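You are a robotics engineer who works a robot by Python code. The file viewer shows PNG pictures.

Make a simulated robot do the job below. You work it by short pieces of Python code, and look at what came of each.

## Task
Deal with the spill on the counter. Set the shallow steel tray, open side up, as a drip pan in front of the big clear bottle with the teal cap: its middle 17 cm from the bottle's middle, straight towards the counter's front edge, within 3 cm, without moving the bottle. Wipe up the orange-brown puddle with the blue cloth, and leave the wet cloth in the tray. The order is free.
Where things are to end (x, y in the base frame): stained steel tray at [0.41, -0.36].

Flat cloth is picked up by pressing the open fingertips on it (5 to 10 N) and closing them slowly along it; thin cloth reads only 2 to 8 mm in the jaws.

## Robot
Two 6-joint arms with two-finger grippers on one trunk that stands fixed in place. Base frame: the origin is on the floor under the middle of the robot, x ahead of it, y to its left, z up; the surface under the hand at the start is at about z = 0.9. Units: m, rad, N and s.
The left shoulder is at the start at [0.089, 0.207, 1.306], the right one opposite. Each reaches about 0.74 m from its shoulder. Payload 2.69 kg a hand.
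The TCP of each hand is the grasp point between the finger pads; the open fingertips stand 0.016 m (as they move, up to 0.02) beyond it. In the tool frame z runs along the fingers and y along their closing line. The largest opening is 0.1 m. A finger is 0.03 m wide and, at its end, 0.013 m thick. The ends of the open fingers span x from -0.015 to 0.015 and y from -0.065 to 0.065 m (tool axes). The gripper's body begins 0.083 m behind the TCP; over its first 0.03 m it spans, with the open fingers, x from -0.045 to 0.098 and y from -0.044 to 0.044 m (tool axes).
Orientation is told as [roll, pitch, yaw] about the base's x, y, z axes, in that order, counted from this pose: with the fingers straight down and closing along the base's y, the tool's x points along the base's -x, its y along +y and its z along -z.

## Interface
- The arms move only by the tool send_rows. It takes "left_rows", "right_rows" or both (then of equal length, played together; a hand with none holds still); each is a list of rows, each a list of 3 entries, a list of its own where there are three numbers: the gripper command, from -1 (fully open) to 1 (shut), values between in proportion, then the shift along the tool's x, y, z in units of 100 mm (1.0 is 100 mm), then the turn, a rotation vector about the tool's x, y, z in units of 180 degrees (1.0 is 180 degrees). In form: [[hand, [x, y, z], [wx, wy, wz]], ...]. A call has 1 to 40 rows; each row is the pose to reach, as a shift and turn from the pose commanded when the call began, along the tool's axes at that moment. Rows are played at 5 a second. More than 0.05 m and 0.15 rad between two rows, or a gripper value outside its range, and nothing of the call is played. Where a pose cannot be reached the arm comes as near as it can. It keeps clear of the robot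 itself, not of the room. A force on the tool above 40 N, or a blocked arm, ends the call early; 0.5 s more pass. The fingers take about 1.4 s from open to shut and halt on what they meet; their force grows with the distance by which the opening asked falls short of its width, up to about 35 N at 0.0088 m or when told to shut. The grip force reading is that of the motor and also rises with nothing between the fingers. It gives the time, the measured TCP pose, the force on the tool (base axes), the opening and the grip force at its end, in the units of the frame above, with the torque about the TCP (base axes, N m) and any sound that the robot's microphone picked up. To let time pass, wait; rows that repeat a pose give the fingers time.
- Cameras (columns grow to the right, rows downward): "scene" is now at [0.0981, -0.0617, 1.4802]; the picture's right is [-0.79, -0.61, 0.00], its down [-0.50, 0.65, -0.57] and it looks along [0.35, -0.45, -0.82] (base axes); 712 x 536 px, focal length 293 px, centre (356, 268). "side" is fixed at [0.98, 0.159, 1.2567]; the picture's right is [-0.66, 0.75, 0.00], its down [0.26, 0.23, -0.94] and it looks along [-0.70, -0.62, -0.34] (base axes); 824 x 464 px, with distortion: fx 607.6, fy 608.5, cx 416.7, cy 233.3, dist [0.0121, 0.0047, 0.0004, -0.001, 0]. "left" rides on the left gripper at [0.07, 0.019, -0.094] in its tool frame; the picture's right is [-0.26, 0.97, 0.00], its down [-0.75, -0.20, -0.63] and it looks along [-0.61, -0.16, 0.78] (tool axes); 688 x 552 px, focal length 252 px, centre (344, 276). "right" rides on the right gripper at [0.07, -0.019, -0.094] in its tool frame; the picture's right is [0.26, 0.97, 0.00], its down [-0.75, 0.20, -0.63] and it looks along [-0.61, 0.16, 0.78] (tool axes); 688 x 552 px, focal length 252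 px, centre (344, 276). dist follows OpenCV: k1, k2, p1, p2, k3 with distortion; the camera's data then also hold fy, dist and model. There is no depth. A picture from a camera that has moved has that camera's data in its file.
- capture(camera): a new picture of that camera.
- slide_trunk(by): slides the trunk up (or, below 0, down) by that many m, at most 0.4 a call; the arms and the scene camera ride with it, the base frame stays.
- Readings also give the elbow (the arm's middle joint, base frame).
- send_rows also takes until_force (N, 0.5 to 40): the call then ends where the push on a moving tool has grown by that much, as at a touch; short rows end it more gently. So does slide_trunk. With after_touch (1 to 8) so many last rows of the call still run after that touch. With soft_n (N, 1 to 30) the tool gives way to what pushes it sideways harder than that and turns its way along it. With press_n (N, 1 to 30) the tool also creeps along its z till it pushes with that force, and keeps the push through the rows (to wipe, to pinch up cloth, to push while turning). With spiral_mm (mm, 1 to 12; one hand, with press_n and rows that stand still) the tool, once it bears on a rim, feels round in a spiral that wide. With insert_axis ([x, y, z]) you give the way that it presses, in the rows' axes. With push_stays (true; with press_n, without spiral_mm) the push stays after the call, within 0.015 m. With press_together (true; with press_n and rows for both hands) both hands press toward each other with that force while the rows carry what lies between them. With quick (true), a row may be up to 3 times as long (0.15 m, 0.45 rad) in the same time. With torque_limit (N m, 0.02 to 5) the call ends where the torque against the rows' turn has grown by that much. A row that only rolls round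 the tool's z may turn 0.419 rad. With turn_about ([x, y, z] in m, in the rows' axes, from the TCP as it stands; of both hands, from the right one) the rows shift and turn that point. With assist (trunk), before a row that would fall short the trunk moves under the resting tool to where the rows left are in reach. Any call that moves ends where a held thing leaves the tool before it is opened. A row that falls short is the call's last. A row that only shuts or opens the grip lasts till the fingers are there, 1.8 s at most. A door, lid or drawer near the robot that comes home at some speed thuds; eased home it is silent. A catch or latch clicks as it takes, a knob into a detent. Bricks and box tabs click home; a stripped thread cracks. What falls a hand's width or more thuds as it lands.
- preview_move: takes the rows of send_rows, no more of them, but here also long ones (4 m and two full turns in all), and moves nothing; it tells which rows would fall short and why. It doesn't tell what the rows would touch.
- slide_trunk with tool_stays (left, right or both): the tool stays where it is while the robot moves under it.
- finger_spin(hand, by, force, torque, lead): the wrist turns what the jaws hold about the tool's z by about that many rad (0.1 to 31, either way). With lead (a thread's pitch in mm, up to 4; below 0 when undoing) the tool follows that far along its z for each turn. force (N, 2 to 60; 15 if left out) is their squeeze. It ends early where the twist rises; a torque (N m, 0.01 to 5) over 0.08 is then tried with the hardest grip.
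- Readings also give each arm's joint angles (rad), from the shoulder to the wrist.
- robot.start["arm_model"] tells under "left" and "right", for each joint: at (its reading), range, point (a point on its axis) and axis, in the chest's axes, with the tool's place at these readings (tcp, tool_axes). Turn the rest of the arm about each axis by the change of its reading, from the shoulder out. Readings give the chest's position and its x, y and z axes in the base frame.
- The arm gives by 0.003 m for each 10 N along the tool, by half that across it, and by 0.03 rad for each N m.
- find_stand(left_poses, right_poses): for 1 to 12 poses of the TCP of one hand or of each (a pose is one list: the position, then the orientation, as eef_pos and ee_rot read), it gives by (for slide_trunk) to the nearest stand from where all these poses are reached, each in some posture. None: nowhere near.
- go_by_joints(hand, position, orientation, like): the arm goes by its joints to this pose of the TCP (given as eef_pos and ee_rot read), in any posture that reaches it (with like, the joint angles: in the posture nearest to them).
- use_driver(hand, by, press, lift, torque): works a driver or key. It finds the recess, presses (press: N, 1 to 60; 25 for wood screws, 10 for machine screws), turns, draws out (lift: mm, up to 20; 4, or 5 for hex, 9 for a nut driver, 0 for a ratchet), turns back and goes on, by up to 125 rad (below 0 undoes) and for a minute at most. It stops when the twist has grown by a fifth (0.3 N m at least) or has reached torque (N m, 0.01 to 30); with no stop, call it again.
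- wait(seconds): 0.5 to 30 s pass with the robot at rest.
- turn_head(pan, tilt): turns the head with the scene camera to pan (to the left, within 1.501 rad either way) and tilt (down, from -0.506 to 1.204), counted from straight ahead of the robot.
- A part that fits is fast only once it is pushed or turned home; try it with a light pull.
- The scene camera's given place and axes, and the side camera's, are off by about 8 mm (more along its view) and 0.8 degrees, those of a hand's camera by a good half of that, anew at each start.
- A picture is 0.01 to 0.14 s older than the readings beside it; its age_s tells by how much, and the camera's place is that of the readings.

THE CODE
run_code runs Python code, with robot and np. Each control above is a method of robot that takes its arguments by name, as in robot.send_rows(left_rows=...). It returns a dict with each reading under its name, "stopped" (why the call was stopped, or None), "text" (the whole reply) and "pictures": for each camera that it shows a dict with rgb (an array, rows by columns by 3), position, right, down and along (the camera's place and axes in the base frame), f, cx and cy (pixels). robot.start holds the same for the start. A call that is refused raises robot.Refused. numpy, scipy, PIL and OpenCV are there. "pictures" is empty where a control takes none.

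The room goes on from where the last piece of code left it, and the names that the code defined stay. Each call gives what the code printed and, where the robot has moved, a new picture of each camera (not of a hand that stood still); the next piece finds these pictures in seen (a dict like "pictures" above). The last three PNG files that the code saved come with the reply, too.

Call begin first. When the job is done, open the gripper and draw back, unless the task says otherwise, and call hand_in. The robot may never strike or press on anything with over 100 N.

Request:
begin()

```text
The code runs in /workdir/runs/start0.
time_s: 0.0
left_eef_pos: [0.5215, -0.0789, 1.1427]
left_ee_rot: [0.001, -0.001, -0.001]
left_ft_force: [0.2, 0.4, 0.0]
left_ft_torque: [-0.01, 0.04, 0.0]
left_grip_width: 0.1002
left_finger_force: 0.1
left_joint angles: [1.557, -0.136, 0.0, 0.501, -2.859, 1.915, -2.59]
left_elbow: [0.3482, 0.0857, 1.2945]
right_eef_pos: [0.244, -0.2933, 1.1861]
right_ee_rot: [0.003, 0.0, -0.001]
right_ft_force: [0.1, -0.4, 0.4]
right_ft_torque: [0.02, 0.01, 0.03]
right_grip_width: 0.0999
right_finger_force: 0.1
right_joint angles: [0.269, 1.899, 0.0, 2.33, -1.15, 1.532, -2.353]
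right_elbow: [0.0988, -0.4814, 1.3892]
trunk travel left (down, up): [-0.846, 0.094]
chest position: [0.0003, -0.0, 1.2892]
chest axes: [[1.0, 0.0, -0.0001], [0.0, 1.0, 0.0002], [0.0001, -0.0002, 1.0]]
head pan, tilt: [-0.909, 0.963]
at 0 s; pictures: scene, right, left, side
```

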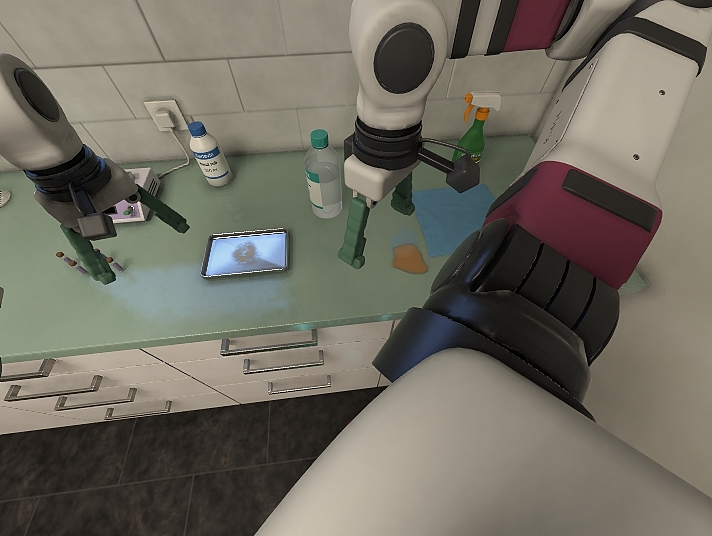

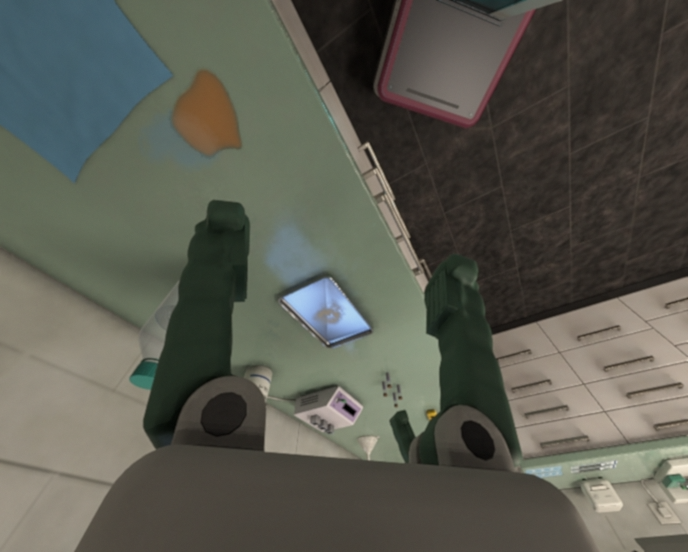

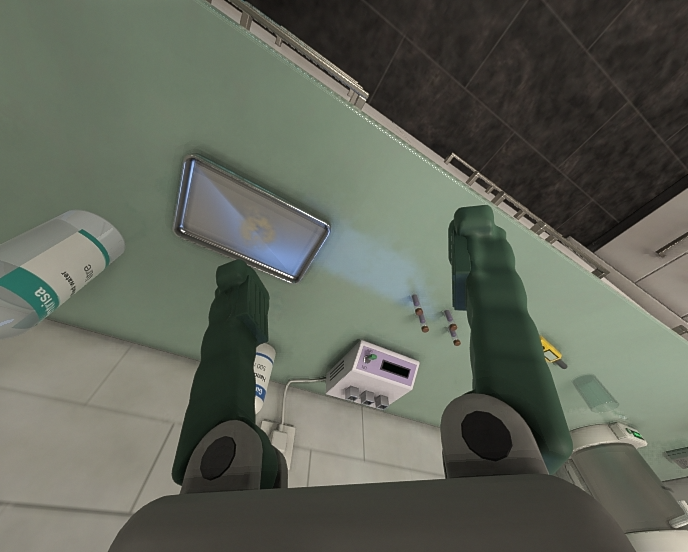

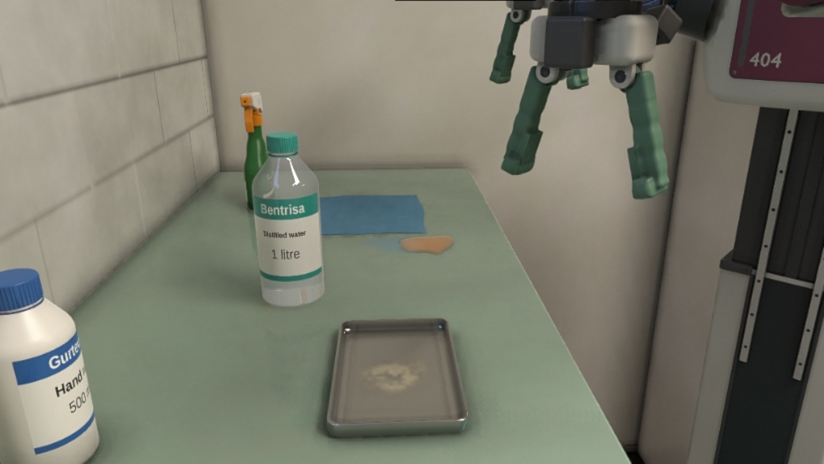

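```python
import numpy as np, cv2
from PIL import Image
from scipy.spatial.transform import Rotation as Rot
S=robot.start
print(S.keys())
for k,v in S['pictures'].items():
    print(k,{a:(b if a!='rgb' else b.shape) for a,b in v.items()})
print(S['arm_model'])
def ray(p,u,v):
    if 'dist' in p and p['dist'] is not None:
        K=np.array([[p['f'],0,p['cx']],[0,p.get('fy',p['f']),p['cy']],[0,0,1]])
        x,y=cv2.undistortPoints(np.array([[[u,v]]],float),K,np.array(p['dist'],float))[0,0]
    else:
        x=(u-p['cx'])/p['f'];y=(v-p['cy'])/p['f']
    d=np.array(p['right'])*x+np.array(p['down'])*y+np.array(p['along'])
    return np.array(p['position'],float),d/np.linalg.norm(d)
def hit(p,u,v,z=0.9):
    o,d=ray(p,u,v);return o+d*(z-o[2])/d[2]
def proj(p,X):
    X=np.array(X,float)-np.array(p['position'])
    x,y,z=X@np.array(p['right']),X@np.array(p['down']),X@np.array(p['along'])
    return np.array([p['cx']+p['f']*x/z,p['cy']+p.get('fy',p['f'])*y/z])
def tri(obs):
    A=np.zeros((3,3));b=np.zeros(3)
    for p,u,v in obs:
        o,d=ray(p,u,v);M=np.eye(3)-np.outer(d,d);A+=M;b+=M@o
    X=np.linalg.solve(A,b)
    return X,[round(float(np.linalg.norm(np.cross(X-ray(p,u,v)[0],ray(p,u,v)[1]))),4) for p,u,v in obs]
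def crop(p,box,s,name):
    im=Image.fromarray(p['rgb']).crop(box);im=im.resize((int(im.width*s),int(im.height*s)),Image.BICUBIC);im.save(name)
P0=S['pictures']
np.set_printoptions(precision=4,suppress=True)
crop(P0['scene'],(180,100,540,320),3.5,'a.png')
crop(P0['side'],(220,80,520,450),3,'b.png')
crop(P0['left'],(0,120,360,360),3.5,'c.png')
```

```text
dict_keys(['stopped', 'text', 'time_s', 'left_eef_pos', 'left_ee_rot', 'left_ft_force', 'left_ft_torque', 'left_grip_width', 'left_finger_force', 'left_joint angles', 'left_elbow', 'right_eef_pos', 'right_ee_rot', 'right_ft_force', 'right_ft_torque', 'right_grip_width', 'right_finger_force', 'right_joint angles', 'right_elbow', 'trunk travel left (down, up)', 'chest position', 'chest axes', 'head pan, tilt', 'pictures', 'arm_model'])
scene {'position': array([ 0.0981, -0.0617,  1.4802]), 'right': array([-0.7889, -0.6145,  0.    ]), 'down': array([-0.5049,  0.6482, -0.5701]), 'along': array([ 0.3503, -0.4497, -0.8216]), 'f': 292.7, 'cx': 356.0, 'cy': 268.0, 'age_s': 0.031, 'rgb': (536, 712, 3)}
right {'position': array([ 0.1735, -0.312 ,  1.2792]), 'right': array([-2.584e-01,  9.660e-01,  1.000e-04]), 'down': array([0.7498, 0.2005, 0.6306]), 'along': array([ 0.6091,  0.163 , -0.7761]), 'f': 252.3, 'cx': 344.0, 'cy': 276.0, 'age_s': 0.043, 'rgb': (552, 688, 3)}
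left {'position': array([ 0.4512, -0.0608,  1.2379]), 'right': array([ 0.258 ,  0.9662, -0.0015]), 'down': array([ 0.7506, -0.1994,  0.63  ]), 'along': array([ 0.6084, -0.1636, -0.7766]), 'f': 252.3, 'cx': 344.0, 'cy': 276.0, 'age_s': 0.029, 'rgb': (552, 688, 3)}
side {'position': array([0.98  , 0.159 , 1.2567]), 'right': array([-0.6634,  0.7483,  0.    ]), 'down': array([ 0.2554,  0.2265, -0.9399]), 'along': array([-0.7033, -0.6236, -0.3414]), 'f': 607.6, 'cx': 416.7, 'cy': 233.3, 'fy': 608.5, 'dist': array([ 0.0121,  0.0047,  0.0004, -0.001 ,  0.    ]), 'model': 'radial', 'age_s': 0.047, 'rgb': (464, 824, 3)}
{'left': {'at': [1.55648, -0.13526, 0.0, 0.50021, -2.8585, 1.91498, -2.59059], 'range': [[-1.15192, 2.96706], [-0.40143, 2.56563], [0.0, 0.0], [0.03491, 2.51327], [-2.86234, 2.86234], [-2.00713, 2.00713], [-3.00197, 3.00197]], 'point': [[0.0698, 0.1483, 0.0], [0.0888, 0.207, 0.0179], [0.167, 0.1725, 0.0061], [0.35, 0.0841, 0.0049], [0.422, 0.0489, 0.0055], [0.5207, -0.0783, 0.0596], [0.5207, -0.0784, 0.0046]], 'axis': [[0.0, -0.9554, -0.2953], [0.0141, -0.2953, 0.9553], [0.0, 0.0, 0.0], [-0.4216, -0.8681, -0.2621], [-0.8024, 0.4918, -0.3382], [0.5228, 0.8525, -0.0007], [-0.0003, 0.0011, 1.0]], 'slides': [False, False, False, False, False, False, False], 'tcp': [0.5208, -0.0785, -0.1454], 'tool_axes': [[-1.0, -0.0009, -0.0003], [-0.0009, 1.0, -0.0011], [0.0003, -0.0011, -1.0]]}, 'right': {'at': [0.26843, 1.89927, 0.0, 2.33019, -1.15035, 1.53222, -2.35358], 'range': [[-1.15192, 2.96706], [-0.40143, 2.56563], [0.0, 0.0], [0.03491, 2.51327], [-2.86234, 2.86234], [-2.00713, 2.00713], [-3.00197, 3.00197]], 'point': [[0.0698, -0.1478, 0.0001], [0.0748, -0.2118, 0.0008], [0.0742, -0.2935, 0.0285], [0.0992, -0.482, 0.1003], [0.1704, -0.446, 0.1087], [0.2428, -0.2925, 0.1027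], [0.2428, -0.2925, 0.0477]], 'axis': [[0.0, -0.9553, 0.2957], [-0.9642, -0.0784, -0.2535], [0.0, 0.0, 0.0], [-0.2652, 0.3122, 0.9123], [0.7045, 0.7087, -0.0377], [-0.7092, 0.705, 0.0001], [0.0005, 0.0006, -1.0]], 'slides': [False, False, False, False, False, False, False], 'tcp': [0.2429, -0.2924, -0.1023], 'tool_axes': [[-1.0, -0.0003, -0.0005], [-0.0003, 1.0, 0.0006], [0.0005, 0.0006, -1.0]]}}
at 0 s; pictures: a.png, b.png, c.png
```

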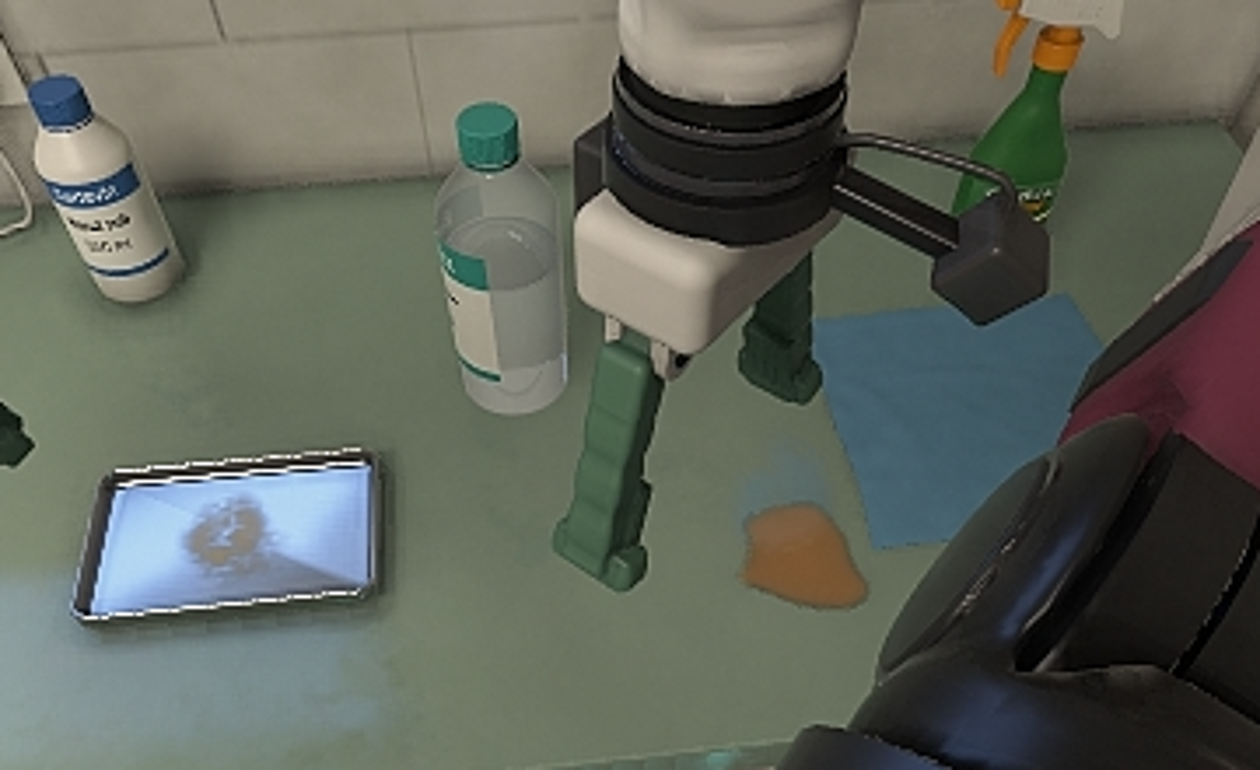

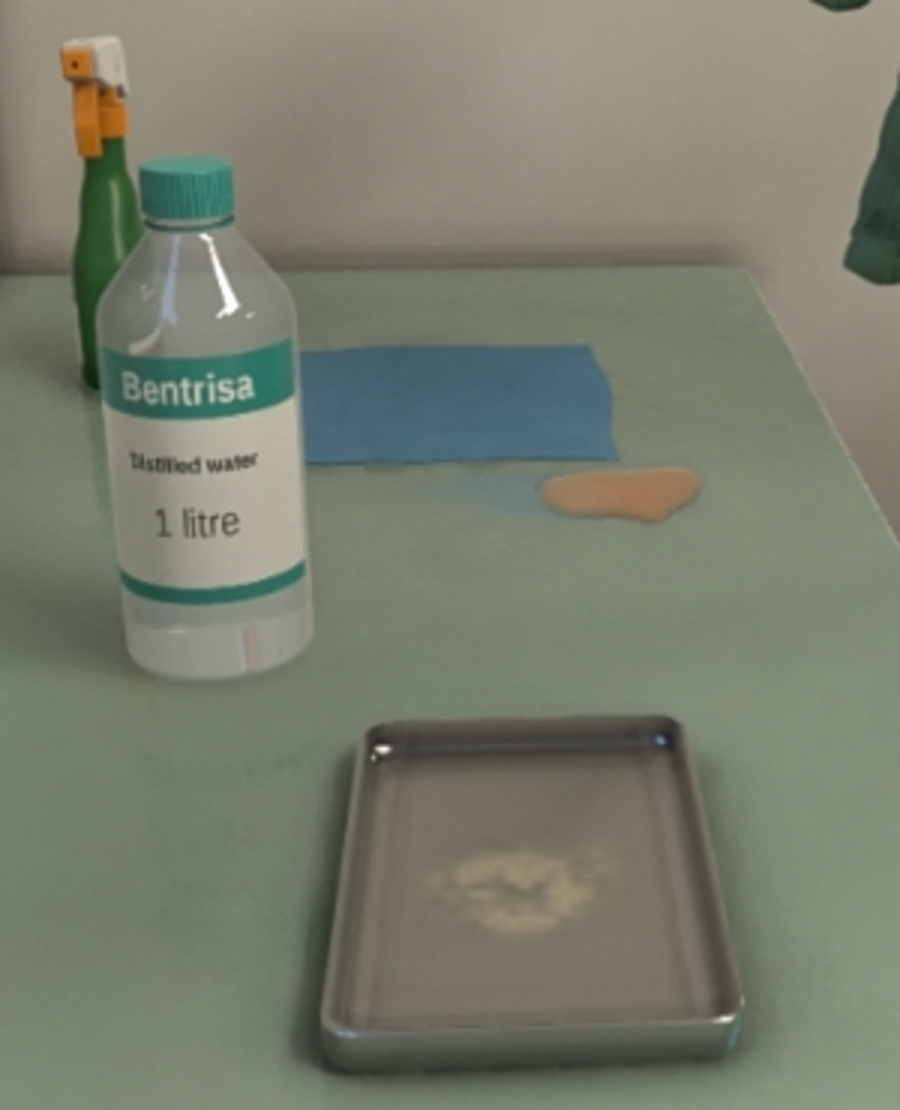

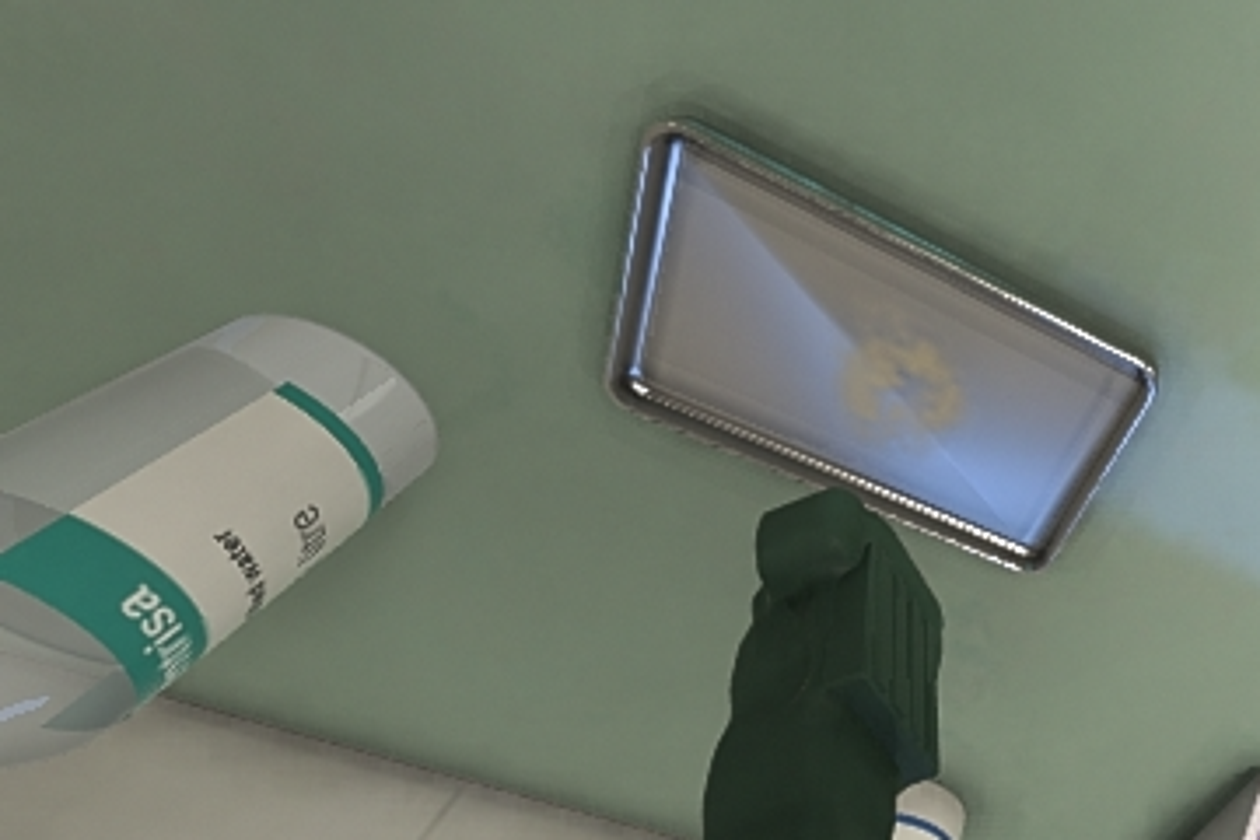

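```python
sc=lambda u,v:(P0['scene'],180+u/3.5,100+v/3.5)
sd=lambda u,v:(P0['side'],220+u/3,80+v/3)
lf=lambda u,v:(P0['left'],u/3.5,120+v/3.5)
rt=lambda u,v:(P0['right'],u,v)
print('tray corners')
for o in [[sc(376,450),sd(365,722),lf(605,400),rt(276,296)],[sc(378,595),sd(685,714),lf(660,112),rt(330,274)],[sc(70,620),sd(746,1020),lf(1165,372),rt(374,331)],[sc(106,472),sd(320,1035),lf(1038,575),rt(328,348)]]:
    print(tri(o), [hit(*a,z=0.918)[:2] for a in o])
print('stain',tri([sc(228,538),sd(520,888),lf(903,380),rt(329,315)]))
print('cap',tri([sc(488,120),sd(186,165)]))
print('cloth corner',tri([sc(874,548),sd(620,459),rt(173,75)]))
for a in [sc(874,548),sc(814,320),sc(1068,294),sd(620,459),sd(590,345),rt(173,75),rt(75,182)]: print(hit(*a))
print('puddle')
for a in [rt(205,70),rt(225,88),rt(241,146),rt(210,156),rt(173,120),rt(185,95),sc(805,555),sd(622,492)]: print(hit(*a))
print('edge')
for p,u,v in [(P0['scene'],0,357),(P0['scene'],200,335),(P0['scene'],400,313),(P0['side'],470,170),(P0['side'],630,462),(P0['left'],205,0),(P0['left'],600,283),(P0['right'],270,0),(P0['right'],420,285)]: print(hit(p,u,v))
print('spray', hit(*sd(95,388)), tri([sc(1058,45),sd(112,118)]))
print('wall', hit(P0['side'],222,172),hit(P0['side'],80,305),hit(P0['scene'],300,152),hit(P0['scene'],528,135))
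```

```text
tray corners
(array([ 0.556 , -0.3525,  0.9097]), [0.0091, 0.0112, 0.0101, 0.005]) [array([ 0.5534, -0.3584]), array([ 0.5641, -0.3271]), array([ 0.5637, -0.3466]), array([ 0.5407, -0.3525])]
(array([ 0.4663, -0.2606,  0.9093]), [0.0102, 0.012, 0.0093, 0.0005]) [array([ 0.4591, -0.2677]), array([ 0.4762, -0.2378]), array([ 0.4749, -0.2556]), array([ 0.459 , -0.2621])]
(array([ 0.6077, -0.1222,  0.9099]), [0.0089, 0.0112, 0.0064, 0.0042]) [array([ 0.6038, -0.13  ]), array([ 0.6131, -0.1048]), array([ 0.6107, -0.1201]), array([ 0.5931, -0.1301])]
(array([ 0.6958, -0.2136,  0.9112]), [0.0109, 0.0103, 0.0069, 0.0024]) [array([ 0.6924, -0.223 ]), array([ 0.7008, -0.1936]), array([ 0.6987, -0.2097]), array([ 0.6821, -0.2157])]
stain (array([ 0.5885, -0.234 ,  0.8998]), [0.0091, 0.0104, 0.0059, 0.0017])
cap (array([ 0.5235, -0.4794,  1.1188]), [0.0092, 0.0092])
cloth corner (array([ 0.2224, -0.5033,  0.9011]), [0.0116, 0.0136, 0.0064])
[ 0.2225 -0.5188  0.9   ]
[ 0.3827 -0.6985  0.9   ]
[ 0.2278 -0.8613  0.9   ]
[ 0.2327 -0.4807  0.9   ]
[ 0.0709 -0.6472  0.9   ]
[ 0.2289 -0.5052  0.9   ]
[ 0.4005 -0.6651  0.9   ]
puddle
[ 0.2144 -0.4685  0.9   ]
[ 0.2259 -0.4465  0.9   ]
[ 0.2865 -0.4273  0.9   ]
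[ 0.3108 -0.469   0.9   ]
[ 0.2778 -0.5122  0.9   ]
[ 0.2457 -0.494   0.9   ]
[ 0.2577 -0.4835  0.9   ]
[ 0.272  -0.4454  0.9   ]
edge
[0.7724 0.2268 0.9   ]
[ 0.4974 -0.0457  0.9   ]
[ 0.1964 -0.344   0.9   ]
[-0.1739 -0.6924  0.9   ]
[0.5479 0.0167 0.9   ]
[ 0.3694 -0.171   0.9   ]
[0.847  0.2996 0.9   ]
[ 0.1385 -0.3999  0.9   ]
[ 0.4543 -0.08    0.9   ]
spray [ 0.3549 -0.8199  0.9   ] (array([ 0.3047, -0.8596,  1.074 ]), [0.0137, 0.0137])
wall [ 0.2331 -1.1207  0.9   ] [ 0.7366 -0.6385  0.9   ] [ 0.7812 -0.6354  0.9   ] [ 0.2179 -1.2017  0.9   ]
at 0 s; pictures: none, as the robot has not moved
```

```python
R0=np.diag([-1.,1,-1])
def Rm(rpy): return Rot.from_euler('xyz',rpy).as_matrix()@R0
def rpy_of(R): return Rot.from_matrix(R@R0.T).as_euler('xyz')
q=np.sqrt(.5)
def UW(u,w,z): return np.array([q*(u+w),q*(u-w),z])
def uw(p): return np.array([q*(p[0]+p[1]),q*(p[0]-p[1])]+list(p[2:]))
st=dict(S)
G={'left':-1.,'right':-1.}
def upd(r,show=True,h='right'):
    for k,v in r.items():
        if k!='pictures': st[k]=v
    if show:
        print('t',r.get('time_s'),'stop',r.get('stopped'),'pos',np.array(st[h+'_eef_pos']),'uw',uw(st[h+'_eef_pos'])[:2],'rot',np.array(st[h+'_ee_rot']),'F',st[h+'_ft_force'],'T',st[h+'_ft_torque'],'w',st[h+'_grip_width'],'ff',st[h+'_finger_force'],'elb',st[h+'_elbow'],'j',st[h+'_joint angles'],'chest',st['chest position'][2])
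    return r
def cur(h='right'): return np.array(st[h+'_eef_pos'],float),Rm(st[h+'_ee_rot'])
def mkrows(way,h='right',step=0.03,astep=0.1,g=None):
    p0,Rr=cur(h); rows=[]; pp,Rp=p0,Rr
    g=G[h] if g is None else g
    for p,R in way:
        p=pp if p is None else np.array(p,float); R=Rp if R is None else (Rm(R) if np.shape(R)==(3,) else R)
        rv=Rot.from_matrix(Rp.T@R).as_rotvec()
        n=max(1,int(np.ceil(max(np.linalg.norm(p-pp)/step,np.linalg.norm(rv)/astep))))
        for i in range(1,n+1):
            pi=pp+(p-pp)*i/n; Ri=Rp@Rot.from_rotvec(rv*i/n).as_matrix()
            rows.append([float(g),(Rr.T@(pi-p0)*10).tolist(),(Rot.from_matrix(Rr.T@Ri).as_rotvec()/np.pi).tolist()])
        pp,Rp=p,R
    return rows
def go(way,h='right',step=0.03,astep=0.1,g=None,show=True,**kw):
    if g is not None: G[h]=g
    rows=mkrows(way,h,step,astep)
    return upd(robot.send_rows(**{h+'_rows':rows},**kw),show,h)
def prev(way,h='right',step=0.04,astep=0.14):
    r=robot.preview_move(**{h+'_rows':mkrows(way,h,step,astep)});print(r['text'])
prev([((0.38,0.25,1.22),(0,0,0.6))],'left')
y=-np.pi/4
for nm,p in dict(cloth=UW(-0.32,0.64,0.915),pud=UW(-0.15,0.52,0.915),tray=UW(0.244,0.515,0.92),goal=UW(0.035,0.48,0.92),trayhi=UW(0.244,0.58,1.12),clothhi=UW(-0.32,0.64,1.12)).items():
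    print(nm,p,robot.find_stand(right_poses=[list(p)+[0,0,y]])['text'])
```

```text
left hand would fall short: row 1, 2, 3, 4, 5, 6, 7, 8, 9, 10 (row 1: joint 4, 5 at its end (1 is at the shoulder); short by 0.025 m and 0.035 rad; no clear posture reaches the last pose from here; it does with the tool turned by [-0.209, -0.14, 0.0] rad about the base axes; with assist the robot looks for a place from which the rows are in reach)
cloth [ 0.2263 -0.6788  0.915 ] by: -0.1
pud [ 0.2616 -0.4738  0.915 ] by: 0.0
tray [ 0.5367 -0.1916  0.92  ] by: 0.0
goal [ 0.3642 -0.3147  0.92  ] by: 0.0
trayhi [ 0.5827 -0.2376  1.12  ] by: None
clothhi [ 0.2263 -0.6788  1.12  ] by: 0.0
at 0 s; pictures: scene, side
```

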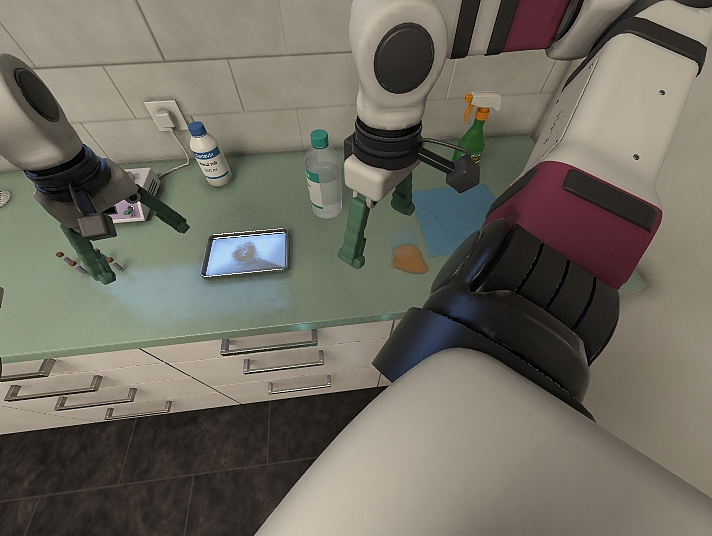

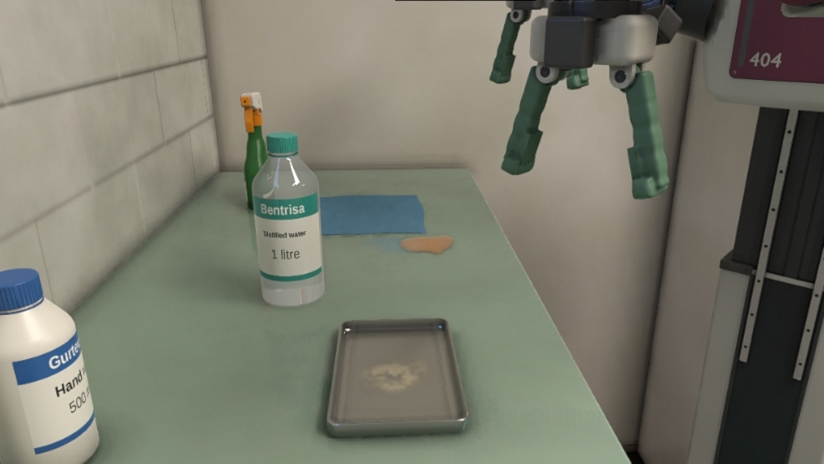

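```python
for way in [[((0.48,0.25,1.14),(0,0,0.6))],[((0.45,0.25,1.10),(0,0,0.6))],[((0.5,0.0,1.12),(0,0,0.3)),((0.45,0.3,1.12),(0,0,0.9))],[((0.5,0.25,1.2),(0,-0.4,0.6))],[((0.53,-0.05,1.15),(0,-0.3,0.1)),((0.5,0.3,1.2),(0,-0.5,0.7))]]:
    prev(way,'left')
prev([(UW(-0.12,0.45,1.15),(0,0,y)),(UW(-0.3,0.56,1.12),(0,0,y))])
```

```text
left hand would fall short: row 1, 2, 3, 4, 5, 6, 7, 8, 9 (row 1: joint 4, 5 at its end (1 is at the shoulder); short by 0.026 m and 0.052 rad; no clear posture reaches the last pose from here; it does with the tool turned by [-0.436, -0.297, 0.0] rad about the base axes; with assist the robot looks for a place from which the rows are in reach)
left hand would fall short: row 1, 2, 3, 4, 5, 6, 7, 8, 9 (row 1: joint 4 at its end (1 is at the shoulder); short by 0.03 m and 0.052 rad; no clear posture reaches the last pose from here; it does with the tool turned by [-0.436, -0.297, 0.0] rad about the base axes; with assist the robot looks for a place from which the rows are in reach)
left hand would fall short: row 1, 2, 3, 4, 5, 6, 7, 8, 9, 10, 11 (row 1: joint 4 at its end (1 is at the shoulder); short by 0.025 m and 0.087 rad; no clear posture reaches the last pose from here; it does with the tool turned by [-0.157, -0.209, 0.0] rad about the base axes; with assist the robot looks for a place from which the rows are in reach)
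left hand would fall short: row 1, 2, 3, 4, 5, 6, 7, 8, 9 (row 1: joint 4 at its end (1 is at the shoulder); short by 0.035 m and 0.07 rad; no clear posture reaches the last pose from here; it does with the tool turned by [-0.401, -0.279, -0.209] rad about the base axes; with assist the robot looks for a place from which the rows are in reach)
left hand would fall short: row 1, 2, 3, 4, 5, 6, 7, 8, 9, 10, 11, 12 (row 1: joint 4 at its end (1 is at the shoulder); short by 0.01 m and 0.105 rad; no clear posture reaches the last pose from here; it does with the tool turned by [-0.349, -0.297, -0.244] rad about the base axes; with assist the robot looks for a place from which the rows are in reach)
right hand would fall short: row 1, 2, 3, 4, 5, 6, 7, 8, 9, 10, 11, 12 (row 1: the arm can't take that pose from this posture; short by 0.016 m and 0.105 rad; no clear posture reaches the last pose from here; it does with the tool turned by [0.0, 0.524, 0.0] rad about the base axes; with assist the robot looks for a place from which the rows are in reach)
at 0 s; pictures: scene, side
```

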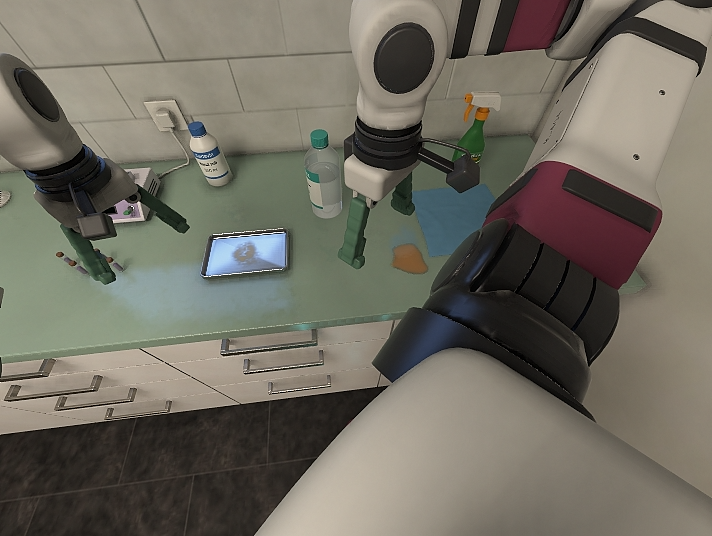

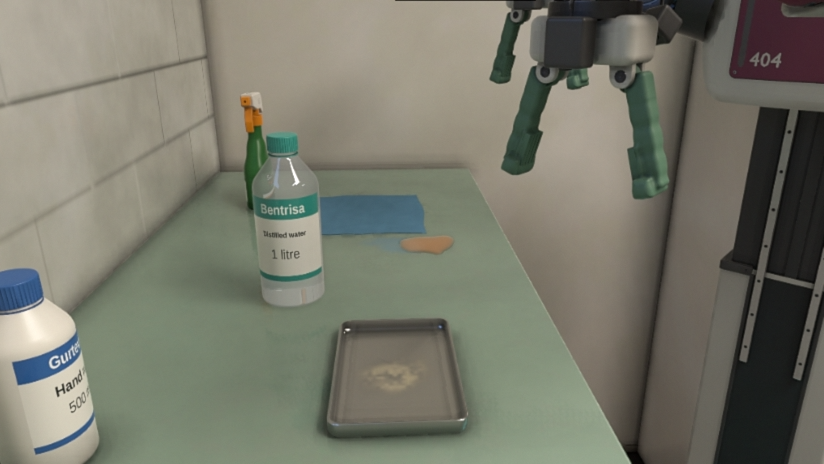

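```python
from scipy.optimize import least_squares
AM=S['arm_model']
def fk(h,j,cz=None,full=False):
    m=AM[h]; cz=st['chest position'][2] if cz is None else cz
    R=np.eye(3);t=np.zeros(3);pts=[]
    for i in range(7):
        p=np.array(m['point'][i]);a=np.array(m['axis'][i])
        pts.append(R@p+t+[0,0,cz])
        if i==2: continue
        Ri=Rot.from_rotvec(a/np.linalg.norm(a)*(j[i]-m['at'][i])).as_matrix()
        t=t+R@(p-Ri@p);R=R@Ri
    P=R@np.array(m['tcp'])+t+[0,0,cz]; Rt=R@np.array(m['tool_axes']).T
    return (P,Rt,pts) if full else (P,Rt)
idx=[0,1,3,4,5,6]
def ik(h,p,R,j0,cz=None):
    m=AM[h];lo=np.array(m['range'])[idx,0];hi=np.array(m['range'])[idx,1]
    R=Rm(R) if np.shape(R)==(3,) else R
    def f(x):
        j=np.zeros(7);j[idx]=x;P,Rt=fk(h,j,cz)
        return np.r_[P-p,0.2*Rot.from_matrix(Rt@R.T).as_rotvec()]
    s=least_squares(f,np.clip(np.array(j0)[idx],lo+1e-4,hi-1e-4),bounds=(lo,hi),max_nfev=60)
    j=np.zeros(7);j[idx]=s.x
    return j,np.linalg.norm(s.fun)
def iks(h,p,R,cz=None,n=14):
    rg=np.array(AM[h]['range']);out=[];rs=np.random.RandomState(0)
    for k in range(n):
        j,e=ik(h,p,R,rs.uniform(rg[:,0],rg[:,1]),cz)
        if e<1e-3 and not any(np.abs(j-o).max()<0.05 for o in out): out.append(j)
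    return out
for h in ['left','right']:
    print(fk(h,st[h+'_joint angles'],full=True))
for cz in [1.29,1.19,1.1]:
  for nm,p in dict(cloth=UW(-0.32,0.64,0.915),pud=UW(-0.15,0.52,0.915),tray=UW(0.244,0.515,0.92),goal=UW(0.035,0.48,0.92),pudhi=UW(-0.15,0.52,1.12),clothhi=UW(-0.32,0.64,1.12)).items():
    print(cz,nm,[(j.round(2).tolist(),fk('right',j,cz,True)[2][3].round(2).tolist()) for j in iks('right',p,(0,0,y),cz,8)])
```

```text
(array([ 0.5207, -0.0789,  1.1441]), array([[-1.    , -0.0006,  0.0015],
       [-0.0006,  1.    , -0.001 ],
       [-0.0015, -0.001 , -1.    ]]), [array([0.0698, 0.1483, 1.2892]), array([0.0888, 0.207 , 1.3071]), array([0.167 , 0.1724, 1.2953]), array([0.3499, 0.0839, 1.2942]), array([0.4219, 0.0486, 1.2949]), array([ 0.5204, -0.0787,  1.3491]), array([ 0.5204, -0.0788,  1.2941])])
(array([ 0.243 , -0.2923,  1.187 ]), array([[-1.    ,  0.0002,  0.001 ],
       [ 0.0002,  1.    ,  0.0013],
       [-0.001 ,  0.0013, -1.    ]]), [array([ 0.0698, -0.1478,  1.2893]), array([ 0.0748, -0.2118,  1.29  ]), array([ 0.0742, -0.2935,  1.3177]), array([ 0.0992, -0.482 ,  1.3894]), array([ 0.1704, -0.446 ,  1.3979]), array([ 0.2428, -0.2925,  1.392 ]), array([ 0.2428, -0.2925,  1.337 ])])
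1.29 cloth [([-0.04, 1.2, 0.0, 0.94, 1.29, -1.32, 0.17], [0.09, -0.48, 1.19])]
1.29 pud [([-0.32, 1.24, 0.0, 1.58, -1.89, 1.27, -2.45], [0.04, -0.48, 1.2]), ([-0.37, 1.1, 0.0, 2.03, 1.02, -1.45, 1.09], [0.02, -0.47, 1.16])]
1.29 tray [([0.78, 0.27, 0.0, 0.96, -2.86, 1.73, -2.29], [0.3, -0.26, 1.11]), ([0.77, 0.01, 0.0, 1.07, 0.09, -1.8, 1.01], [0.29, -0.19, 1.1])]
1.29 goal [([0.16, 0.69, 0.0, 1.76, -2.42, 1.87, -2.18], [0.14, -0.39, 1.08])]
1.29 pudhi []
1.29 clothhi []
1.19 cloth [([-0.32, 1.55, 0.0, 1.21, 1.68, -1.29, 0.31], [0.06, -0.5, 1.18])]
1.19 pud []
1.19 tray []
1.19 goal []
1.19 pudhi []
1.19 clothhi []
1.1 cloth [([-0.92, 2.11, 0.0, 1.06, 2.55, -1.09, -0.01], [0.12, -0.47, 1.21])]
1.1 pud []
1.1 tray []
1.1 goal []
1.1 pudhi []
1.1 clothhi []
at 0 s; pictures: none, as the robot has not moved
```

```python
import time
def rodr(a,t):
    K=np.array([[0,-a[2],a[1]],[a[2],0,-a[0]],[-a[1],a[0],0]]);return np.eye(3)+np.sin(t)*K+(1-np.cos(t))*K@K
MM={h:dict(p=np.array(AM[h]['point']),a=np.array([np.array(a)/max(np.linalg.norm(a),1e-9) for a in AM[h]['axis']]),at=np.array(AM[h]['at']),tcp=np.array(AM[h]['tcp']),T=np.array(AM[h]['tool_axes']).T,rg=np.array(AM[h]['range'])) for h in AM}
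def fkj(h,j,cz):
    m=MM[h];R=np.eye(3);t=np.array([0,0,cz]);ps=[];ax=[]
    for i in idx:
        p=m['p'][i];ps.append(R@p+t);ax.append(R@m['a'][i])
        Ri=rodr(m['a'][i],j[i]-m['at'][i]);t=t+R@(p-Ri@p);R=R@Ri
    P=R@m['tcp']+t;ps=np.array(ps);ax=np.array(ax)
    return P,R@m['T'],np.r_[np.cross(ax,P-ps).T,0.2*ax.T]
def ik(h,p,R,j0,cz=None,it=30):
    cz=st['chest position'][2] if cz is None else cz
    R=Rm(R) if np.shape(R)==(3,) else R
    j=np.array(j0,float);rg=MM[h]['rg']
    for k in range(it):
        P,Rt,J=fkj(h,j,cz);e=np.r_[p-P,0.2*cv2.Rodrigues(R@Rt.T)[0].ravel()]
        if np.linalg.norm(e)<2e-4:break
        d=J.T@np.linalg.solve(J@J.T+1e-4*np.eye(6),e);d*=min(1,0.4/np.abs(d).max())
        j[idx]+=d;j=np.clip(j,rg[:,0],rg[:,1])
    return j,np.linalg.norm(e)
A0=[-0.1,1.1,0,1.5,-1.9,1.4,-2.3];B0=[-0.1,1.0,0,1.6,1.1,-1.4,0.8]
t0=time.time()
us=np.arange(-0.4,0.31,0.05)
for cz in [1.29,1.38]:
  for z in [0.915,1.0,1.08,1.14]:
    print('cz',cz,'z',z,'u from -0.4 to 0.3')
    for w in [0.68,0.64,0.6,0.56,0.52,0.48,0.44]:
        print('  ',w,'A',''.join('#' if ik('right',UW(u,w,z),(0,0,y),A0,cz)[1]<1e-3 else '.' for u in us),' B',''.join('#' if ik('right',UW(u,w,z),(0,0,y),B0,cz)[1]<1e-3 else '.' for u in us))
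print(time.time()-t0)
```

```text
cz 1.29 z 0.915 u from -0.4 to 0.3
   0.68 A ......####.....  B ...#######.....
   0.64 A .....#######...  B .###########...
   0.6 A ....#########..  B #############..
   0.56 A ...###########.  B ##############.
   0.52 A ...###########.  B #########..####
   0.48 A ..###########..  B ########....###
   0.44 A ...#######.....  B ...####.....###
cz 1.29 z 1.0 u from -0.4 to 0.3
   0.68 A .....######....  B ..#########....
   0.64 A ....#########..  B #########.###..
   0.6 A ...###########.  B ########....##.
   0.56 A ....##########.  B #....###.....##
   0.52 A .....#####...##  B ......##......#
   0.48 A ......###......  B ......##......#
   0.44 A ......###......  B ...............
cz 1.29 z 1.08 u from -0.4 to 0.3
   0.68 A .....#######...  B ..#####....#...
   0.64 A ....#########..  B #######.....#..
   0.6 A .....####...##.  B .....###.....#.
   0.56 A ......###.....#  B ......##......#
   0.52 A .......##.....#  B .......#.......
   0.48 A .......#.......  B .......#.......
   0.44 A .......#.......  B ...............
cz 1.29 z 1.14 u from -0.4 to 0.3
   0.68 A .....###..##...  B ..####.....#...
   0.64 A ....###.....#..  B ##...##........
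   0.6 A ......##.....#.  B ......##.......
   0.56 A .......#......#  B .......#......#
   0.52 A .......#.......  B .......#.......
   0.48 A .......#.......  B ........#......
   0.44 A ...............  B ...............
cz 1.38 z 0.915 u from -0.4 to 0.3
   0.68 A ...............  B ...............
   0.64 A .......###.....  B ...#######.....
   0.6 A .....######....  B .###########...
   0.56 A ....#########..  B #############..
   0.52 A ...##########..  B #############..
   0.48 A ...#########...  B ##############.
   0.44 A ..#########....  B ###############
cz 1.38 z 1.0 u from -0.4 to 0.3
   0.68 A .......###.....  B ...#######.....
   0.64 A .....#######...  B .###########...
   0.6 A ....#########..  B #############..
   0.56 A ...###########.  B ##############.
   0.52 A ...##########..  B #########.#####
   0.48 A ..###########..  B ########....###
   0.44 A ..##########...  B ...####.....###
cz 1.38 z 1.08 u from -0.4 to 0.3
   0.68 A .....######....  B ..#########....
   0.64 A ....#########..  B .############..
   0.6 A ...###########.  B ########....##.
   0.56 A ...###########.  B #...####.....##
   0.52 A .....#####...#.  B .....###.....##
   0.48 A ......###......  B ......##......#
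   0.44 A ......###......  B ...............
cz 1.38 z 1.14 u from -0.4 to 0.3
   0.68 A .....#######...  B ..######..##...
   0.64 A ....#########..  B ########....#..
   0.6 A ....######.###.  B #....###.....#.
   0.56 A ......###....##  B ......##......#
   0.52 A ......###.....#  B .......#......#
   0.48 A .......##......  B .......#.......
   0.44 A .......#.......  B ...............
27.40586829185486
at 0 s; pictures: none, as the robot has not moved
```

```python
r=upd(robot.slide_trunk(by=0.085))
def jway(h,j1,n=12):
    j0=np.array(st[h+'_joint angles']);P0_,R0_=fk(h,j0);pc,Rc=cur(h);way=[]
    for s in np.linspace(0,1,n+1)[1:]:
        P,R=fk(h,j0+(np.array(j1)-j0)*s);way.append((P+pc-P0_,R@R0_.T@Rc))
    return way
jl=[1.1,0.55,0,1.1,-2.6,1.85,-2.4]
w_=jway('left',jl)
for p,R in w_: print(p,uw(p)[:2],rpy_of(R))
prev(w_,'left',step=0.049)
```

```text
t 1.6 stop None pos [ 0.243  -0.2924  1.2704] uw [-0.0349  0.3786] rot [ 0.003  0.    -0.001] F [0.4, 0.2, -0.1] T [0.02, -0.01, -0.02] w 0.0999 ff 0.1 elb [0.101, -0.4834, 1.4714] j [0.276, 1.897, 0.0, 2.33, -1.147, 1.538, -2.351] chest 1.3719
[ 0.5399 -0.0594  1.2296] [0.3398 0.4238] [-0.0383 -0.0187  0.0605]
[ 0.5564 -0.0372  1.2314] [0.3672 0.4197] [-0.0743 -0.0361  0.1223]
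[ 0.5713 -0.0133  1.2327] [0.3946 0.4134] [-0.107  -0.0536  0.184 ]
[0.5845 0.012  1.2336] [0.4218 0.4048] [-0.1366 -0.0713  0.2452]
[0.5958 0.0385 1.2342] [0.4485 0.3941] [-0.163  -0.0897  0.3055]
[0.6051 0.0659 1.2345] [0.4745 0.3813] [-0.1863 -0.1089  0.3647]
[0.6124 0.0939 1.2347] [0.4995 0.3666] [-0.2067 -0.1293  0.4224]
[0.6177 0.1224 1.2349] [0.5233 0.3502] [-0.2243 -0.151   0.4783]
[0.6208 0.1509 1.2352] [0.5457 0.3323] [-0.239  -0.1742  0.5319]
[0.6219 0.1793 1.2356] [0.5666 0.313 ] [-0.2511 -0.1991  0.5831]
[0.621  0.2073 1.2363] [0.5857 0.2926] [-0.2606 -0.2256  0.6314]
[0.6183 0.2346 1.2374] [0.6031 0.2713] [-0.2675 -0.254   0.6766]
every row is in reach
at 2 s; pictures: scene, right, left, side
```

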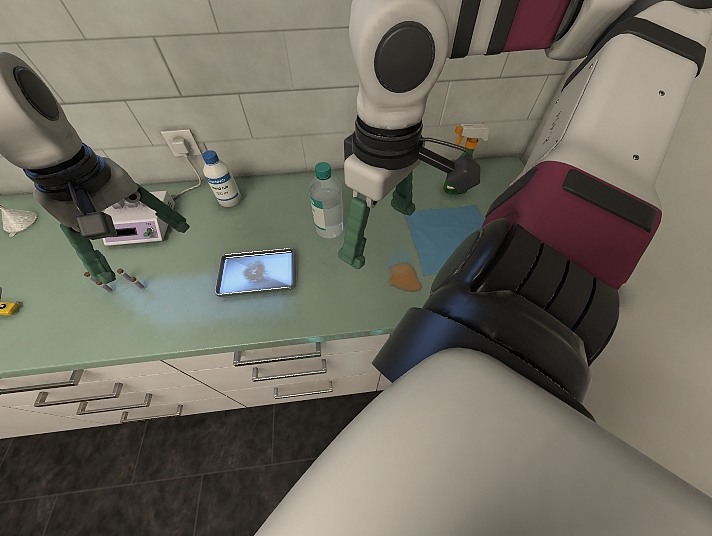

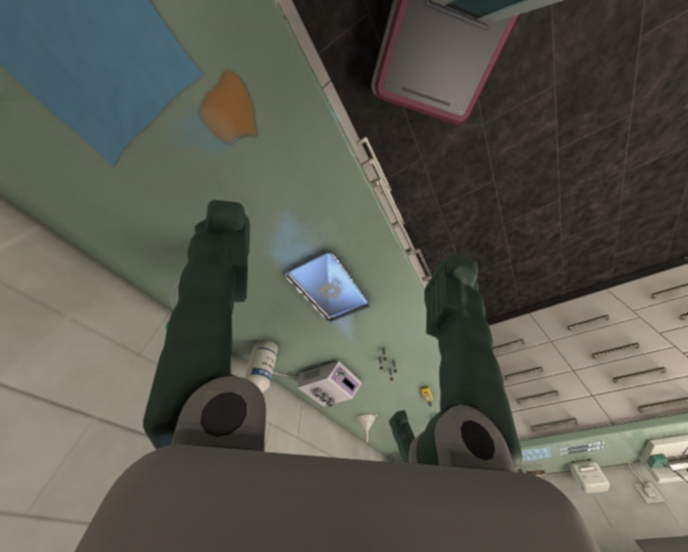

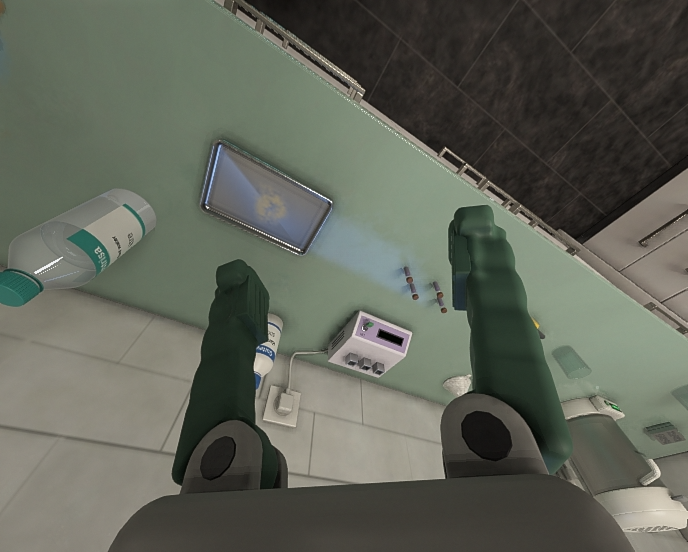

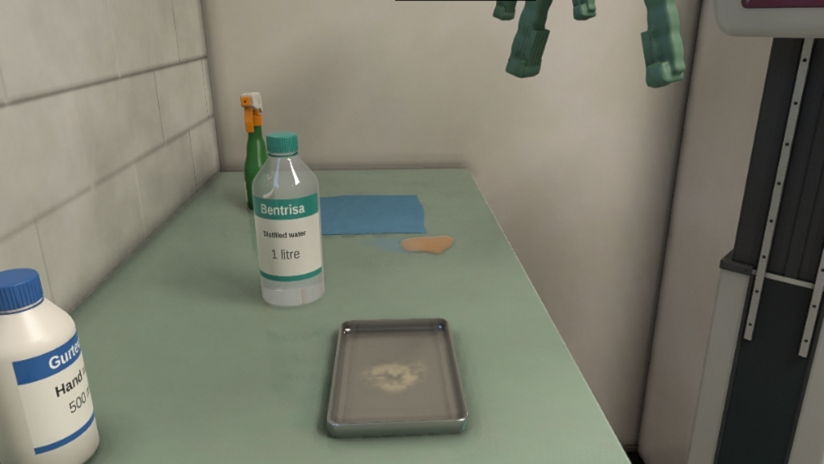

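```python
P1=dict(seen)
r=go(w_,'left',step=0.049)
for tgt in [UW(-0.28,0.6,1.12),UW(-0.25,0.62,1.14),UW(-0.3,0.63,1.15)]:
    jB,e=ik('right',tgt,(0,0,y),B0,it=100);print(tgt,jB,e)
    j0=np.array(st['right_joint angles'])
    for s in np.linspace(0,1,9):
        P,R,pts=fk('right',j0+(jB-j0)*s,full=True);print('  ',uw(P),R[:,2],'elb',uw(pts[3]),'wr',uw(pts[5]))
```

```text
t 4.5 stop None pos [0.6189 0.235  1.2374] uw [0.6038 0.2715] rot [-0.268 -0.249  0.677] F [-0.5, 0.0, 0.0] T [0.02, 0.0, -0.01] w 0.1002 ff 0.0 elb [0.3493, 0.3068, 1.3074] j [1.108, 0.548, 0.0, 1.082, -2.602, 1.847, -2.405] chest 1.372
[ 0.2263 -0.6223  1.12  ] [-0.9966  2.1219  0.      1.4117  2.4814 -0.7872  0.1803] 0.009161864926723598
   [-0.0349  0.3786  1.2711] [ 0.0011  0.0009 -1.    ] elb [-0.2706  0.4112  1.4719] wr [-0.0351  0.3785  1.4761]
   [0.0265 0.3318 1.3099] [-0.1066  0.5103 -0.8534] elb [-0.271  0.409  1.475] wr [-0.032   0.4213  1.4849]
   [0.0956 0.367  1.369 ] [ 0.0853  0.8319 -0.5483] elb [-0.2699  0.4078  1.4784] wr [-0.0373  0.4752  1.4814]
   [0.1312 0.4811 1.3987] [ 0.474   0.8209 -0.3184] elb [-0.2674  0.4078  1.4815] wr [-0.0565  0.5315  1.464 ]
   [0.0993 0.623  1.3726] [ 0.8049  0.5075 -0.3076] elb [-0.2636  0.4091  1.4838] wr [-0.0909  0.58    1.4357]
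   [0.0003 0.7258 1.3004] [ 0.8639  0.0859 -0.4963] elb [-0.2589  0.4115  1.4849] wr [-0.1375  0.6131  1.4021]
   [-0.1282  0.7479  1.2152] [ 0.6263 -0.2033 -0.7526] elb [-0.2534  0.415   1.4845] wr [-0.1896  0.6277  1.3695]
   [-0.2336  0.694   1.1489] [ 0.2566 -0.2161 -0.942 ] elb [-0.2477  0.4193  1.4822] wr [-0.2396  0.6254  1.342 ]
   [-0.2803  0.6057  1.1162] [-0.0183  0.0244 -0.9995] elb [-0.242   0.4241  1.4778] wr [-0.2812  0.6118  1.3211]
[ 0.2616 -0.6152  1.14  ] [-0.8114  2.0895  0.      1.4734  2.286  -0.8777  0.3775] 0.003465251566230875
   [-0.0349  0.3786  1.2711] [ 0.0011  0.0009 -1.    ] elb [-0.2706  0.4112  1.4719] wr [-0.0351  0.3785  1.4761]
   [0.0293 0.3337 1.3102] [-0.0764  0.4998 -0.8627] elb [-0.2711  0.4092  1.4746] wr [-0.0321  0.4172  1.4871]
   [0.0985 0.3642 1.3719] [ 0.1108  0.8165 -0.5665] elb [-0.2704  0.408   1.4774] wr [-0.0359  0.4665  1.4881]
   [0.1367 0.4702 1.4108] [ 0.4784  0.8167 -0.3226] elb [-0.2686  0.4077  1.4802] wr [-0.051   0.5193  1.4769]
   [0.1136 0.6083 1.3978] [ 0.8053  0.523  -0.2793] elb [-0.2659  0.4082  1.4826] wr [-0.079   0.5675  1.4551]
   [0.027  0.7169 1.3354] [ 0.8892  0.1109 -0.4439] elb [-0.2624  0.4097  1.4843] wr [-0.118   0.6041  1.4264]
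   [-0.092   0.7519  1.2512] [ 0.6827 -0.1902 -0.7056] elb [-0.2581  0.4119  1.485 ] wr [-0.1634  0.6254  1.3958]
   [-0.1964  0.7093  1.1784] [ 0.3138 -0.2253 -0.9224] elb [-0.2535  0.415   1.4846] wr [-0.2092  0.6311  1.3674]
   [-0.2498  0.6222  1.1388] [-0.0086  0.0082 -0.9999] elb [-0.2485  0.4186  1.4828] wr [-0.2497  0.6246  1.3438]
[ 0.2333 -0.6576  1.15  ] [-0.8373  2.0341  0.      1.2813  2.3553 -0.9686  0.1774] 0.00018786969447546294
   [-0.0349  0.3786  1.2711] [ 0.0011  0.0009 -1.    ] elb [-0.2706  0.4112  1.4719] wr [-0.0351  0.3785  1.4761]
   [0.0348 0.3401 1.3135] [-0.055   0.5211 -0.8517] elb [-0.2714  0.4099  1.4726] wr [-0.0328  0.4236  1.4881]
   [0.1046 0.3852 1.3784] [ 0.1756  0.8245 -0.5379] elb [-0.2714  0.4091  1.4736] wr [-0.0403  0.4792  1.4887]
   [0.1317 0.5087 1.4169] [ 0.5721  0.7669 -0.2909] elb [-0.2708  0.4088  1.4745] wr [-0.0624  0.537   1.4765]
   [0.0858 0.6563 1.4002] [ 0.8778  0.4013 -0.2617] elb [-0.2697  0.409   1.4752] wr [-0.0996  0.5873  1.4538]
   [-0.0257  0.7595  1.3349] [ 0.8955 -0.0477 -0.4426] elb [-0.268   0.4098  1.4755] wr [-0.1486  0.6228  1.4256]
   [-0.1591  0.7779  1.2519] [ 0.6262 -0.3234 -0.7094] elb [-0.2659  0.4111  1.4753] wr [-0.2031  0.6402  1.3973]
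   [-0.261   0.7199  1.1839] [ 0.2532 -0.291  -0.9226] elb [-0.2635  0.4129  1.4743] wr [-0.2556  0.641   1.373 ]
   [-0.3     0.6301  1.1499] [-0.0004  0.0005 -1.    ] elb [-0.2611  0.415   1.4724] wr [-0.3     0.6302  1.3549]
at 4 s; pictures: scene, left, side
```

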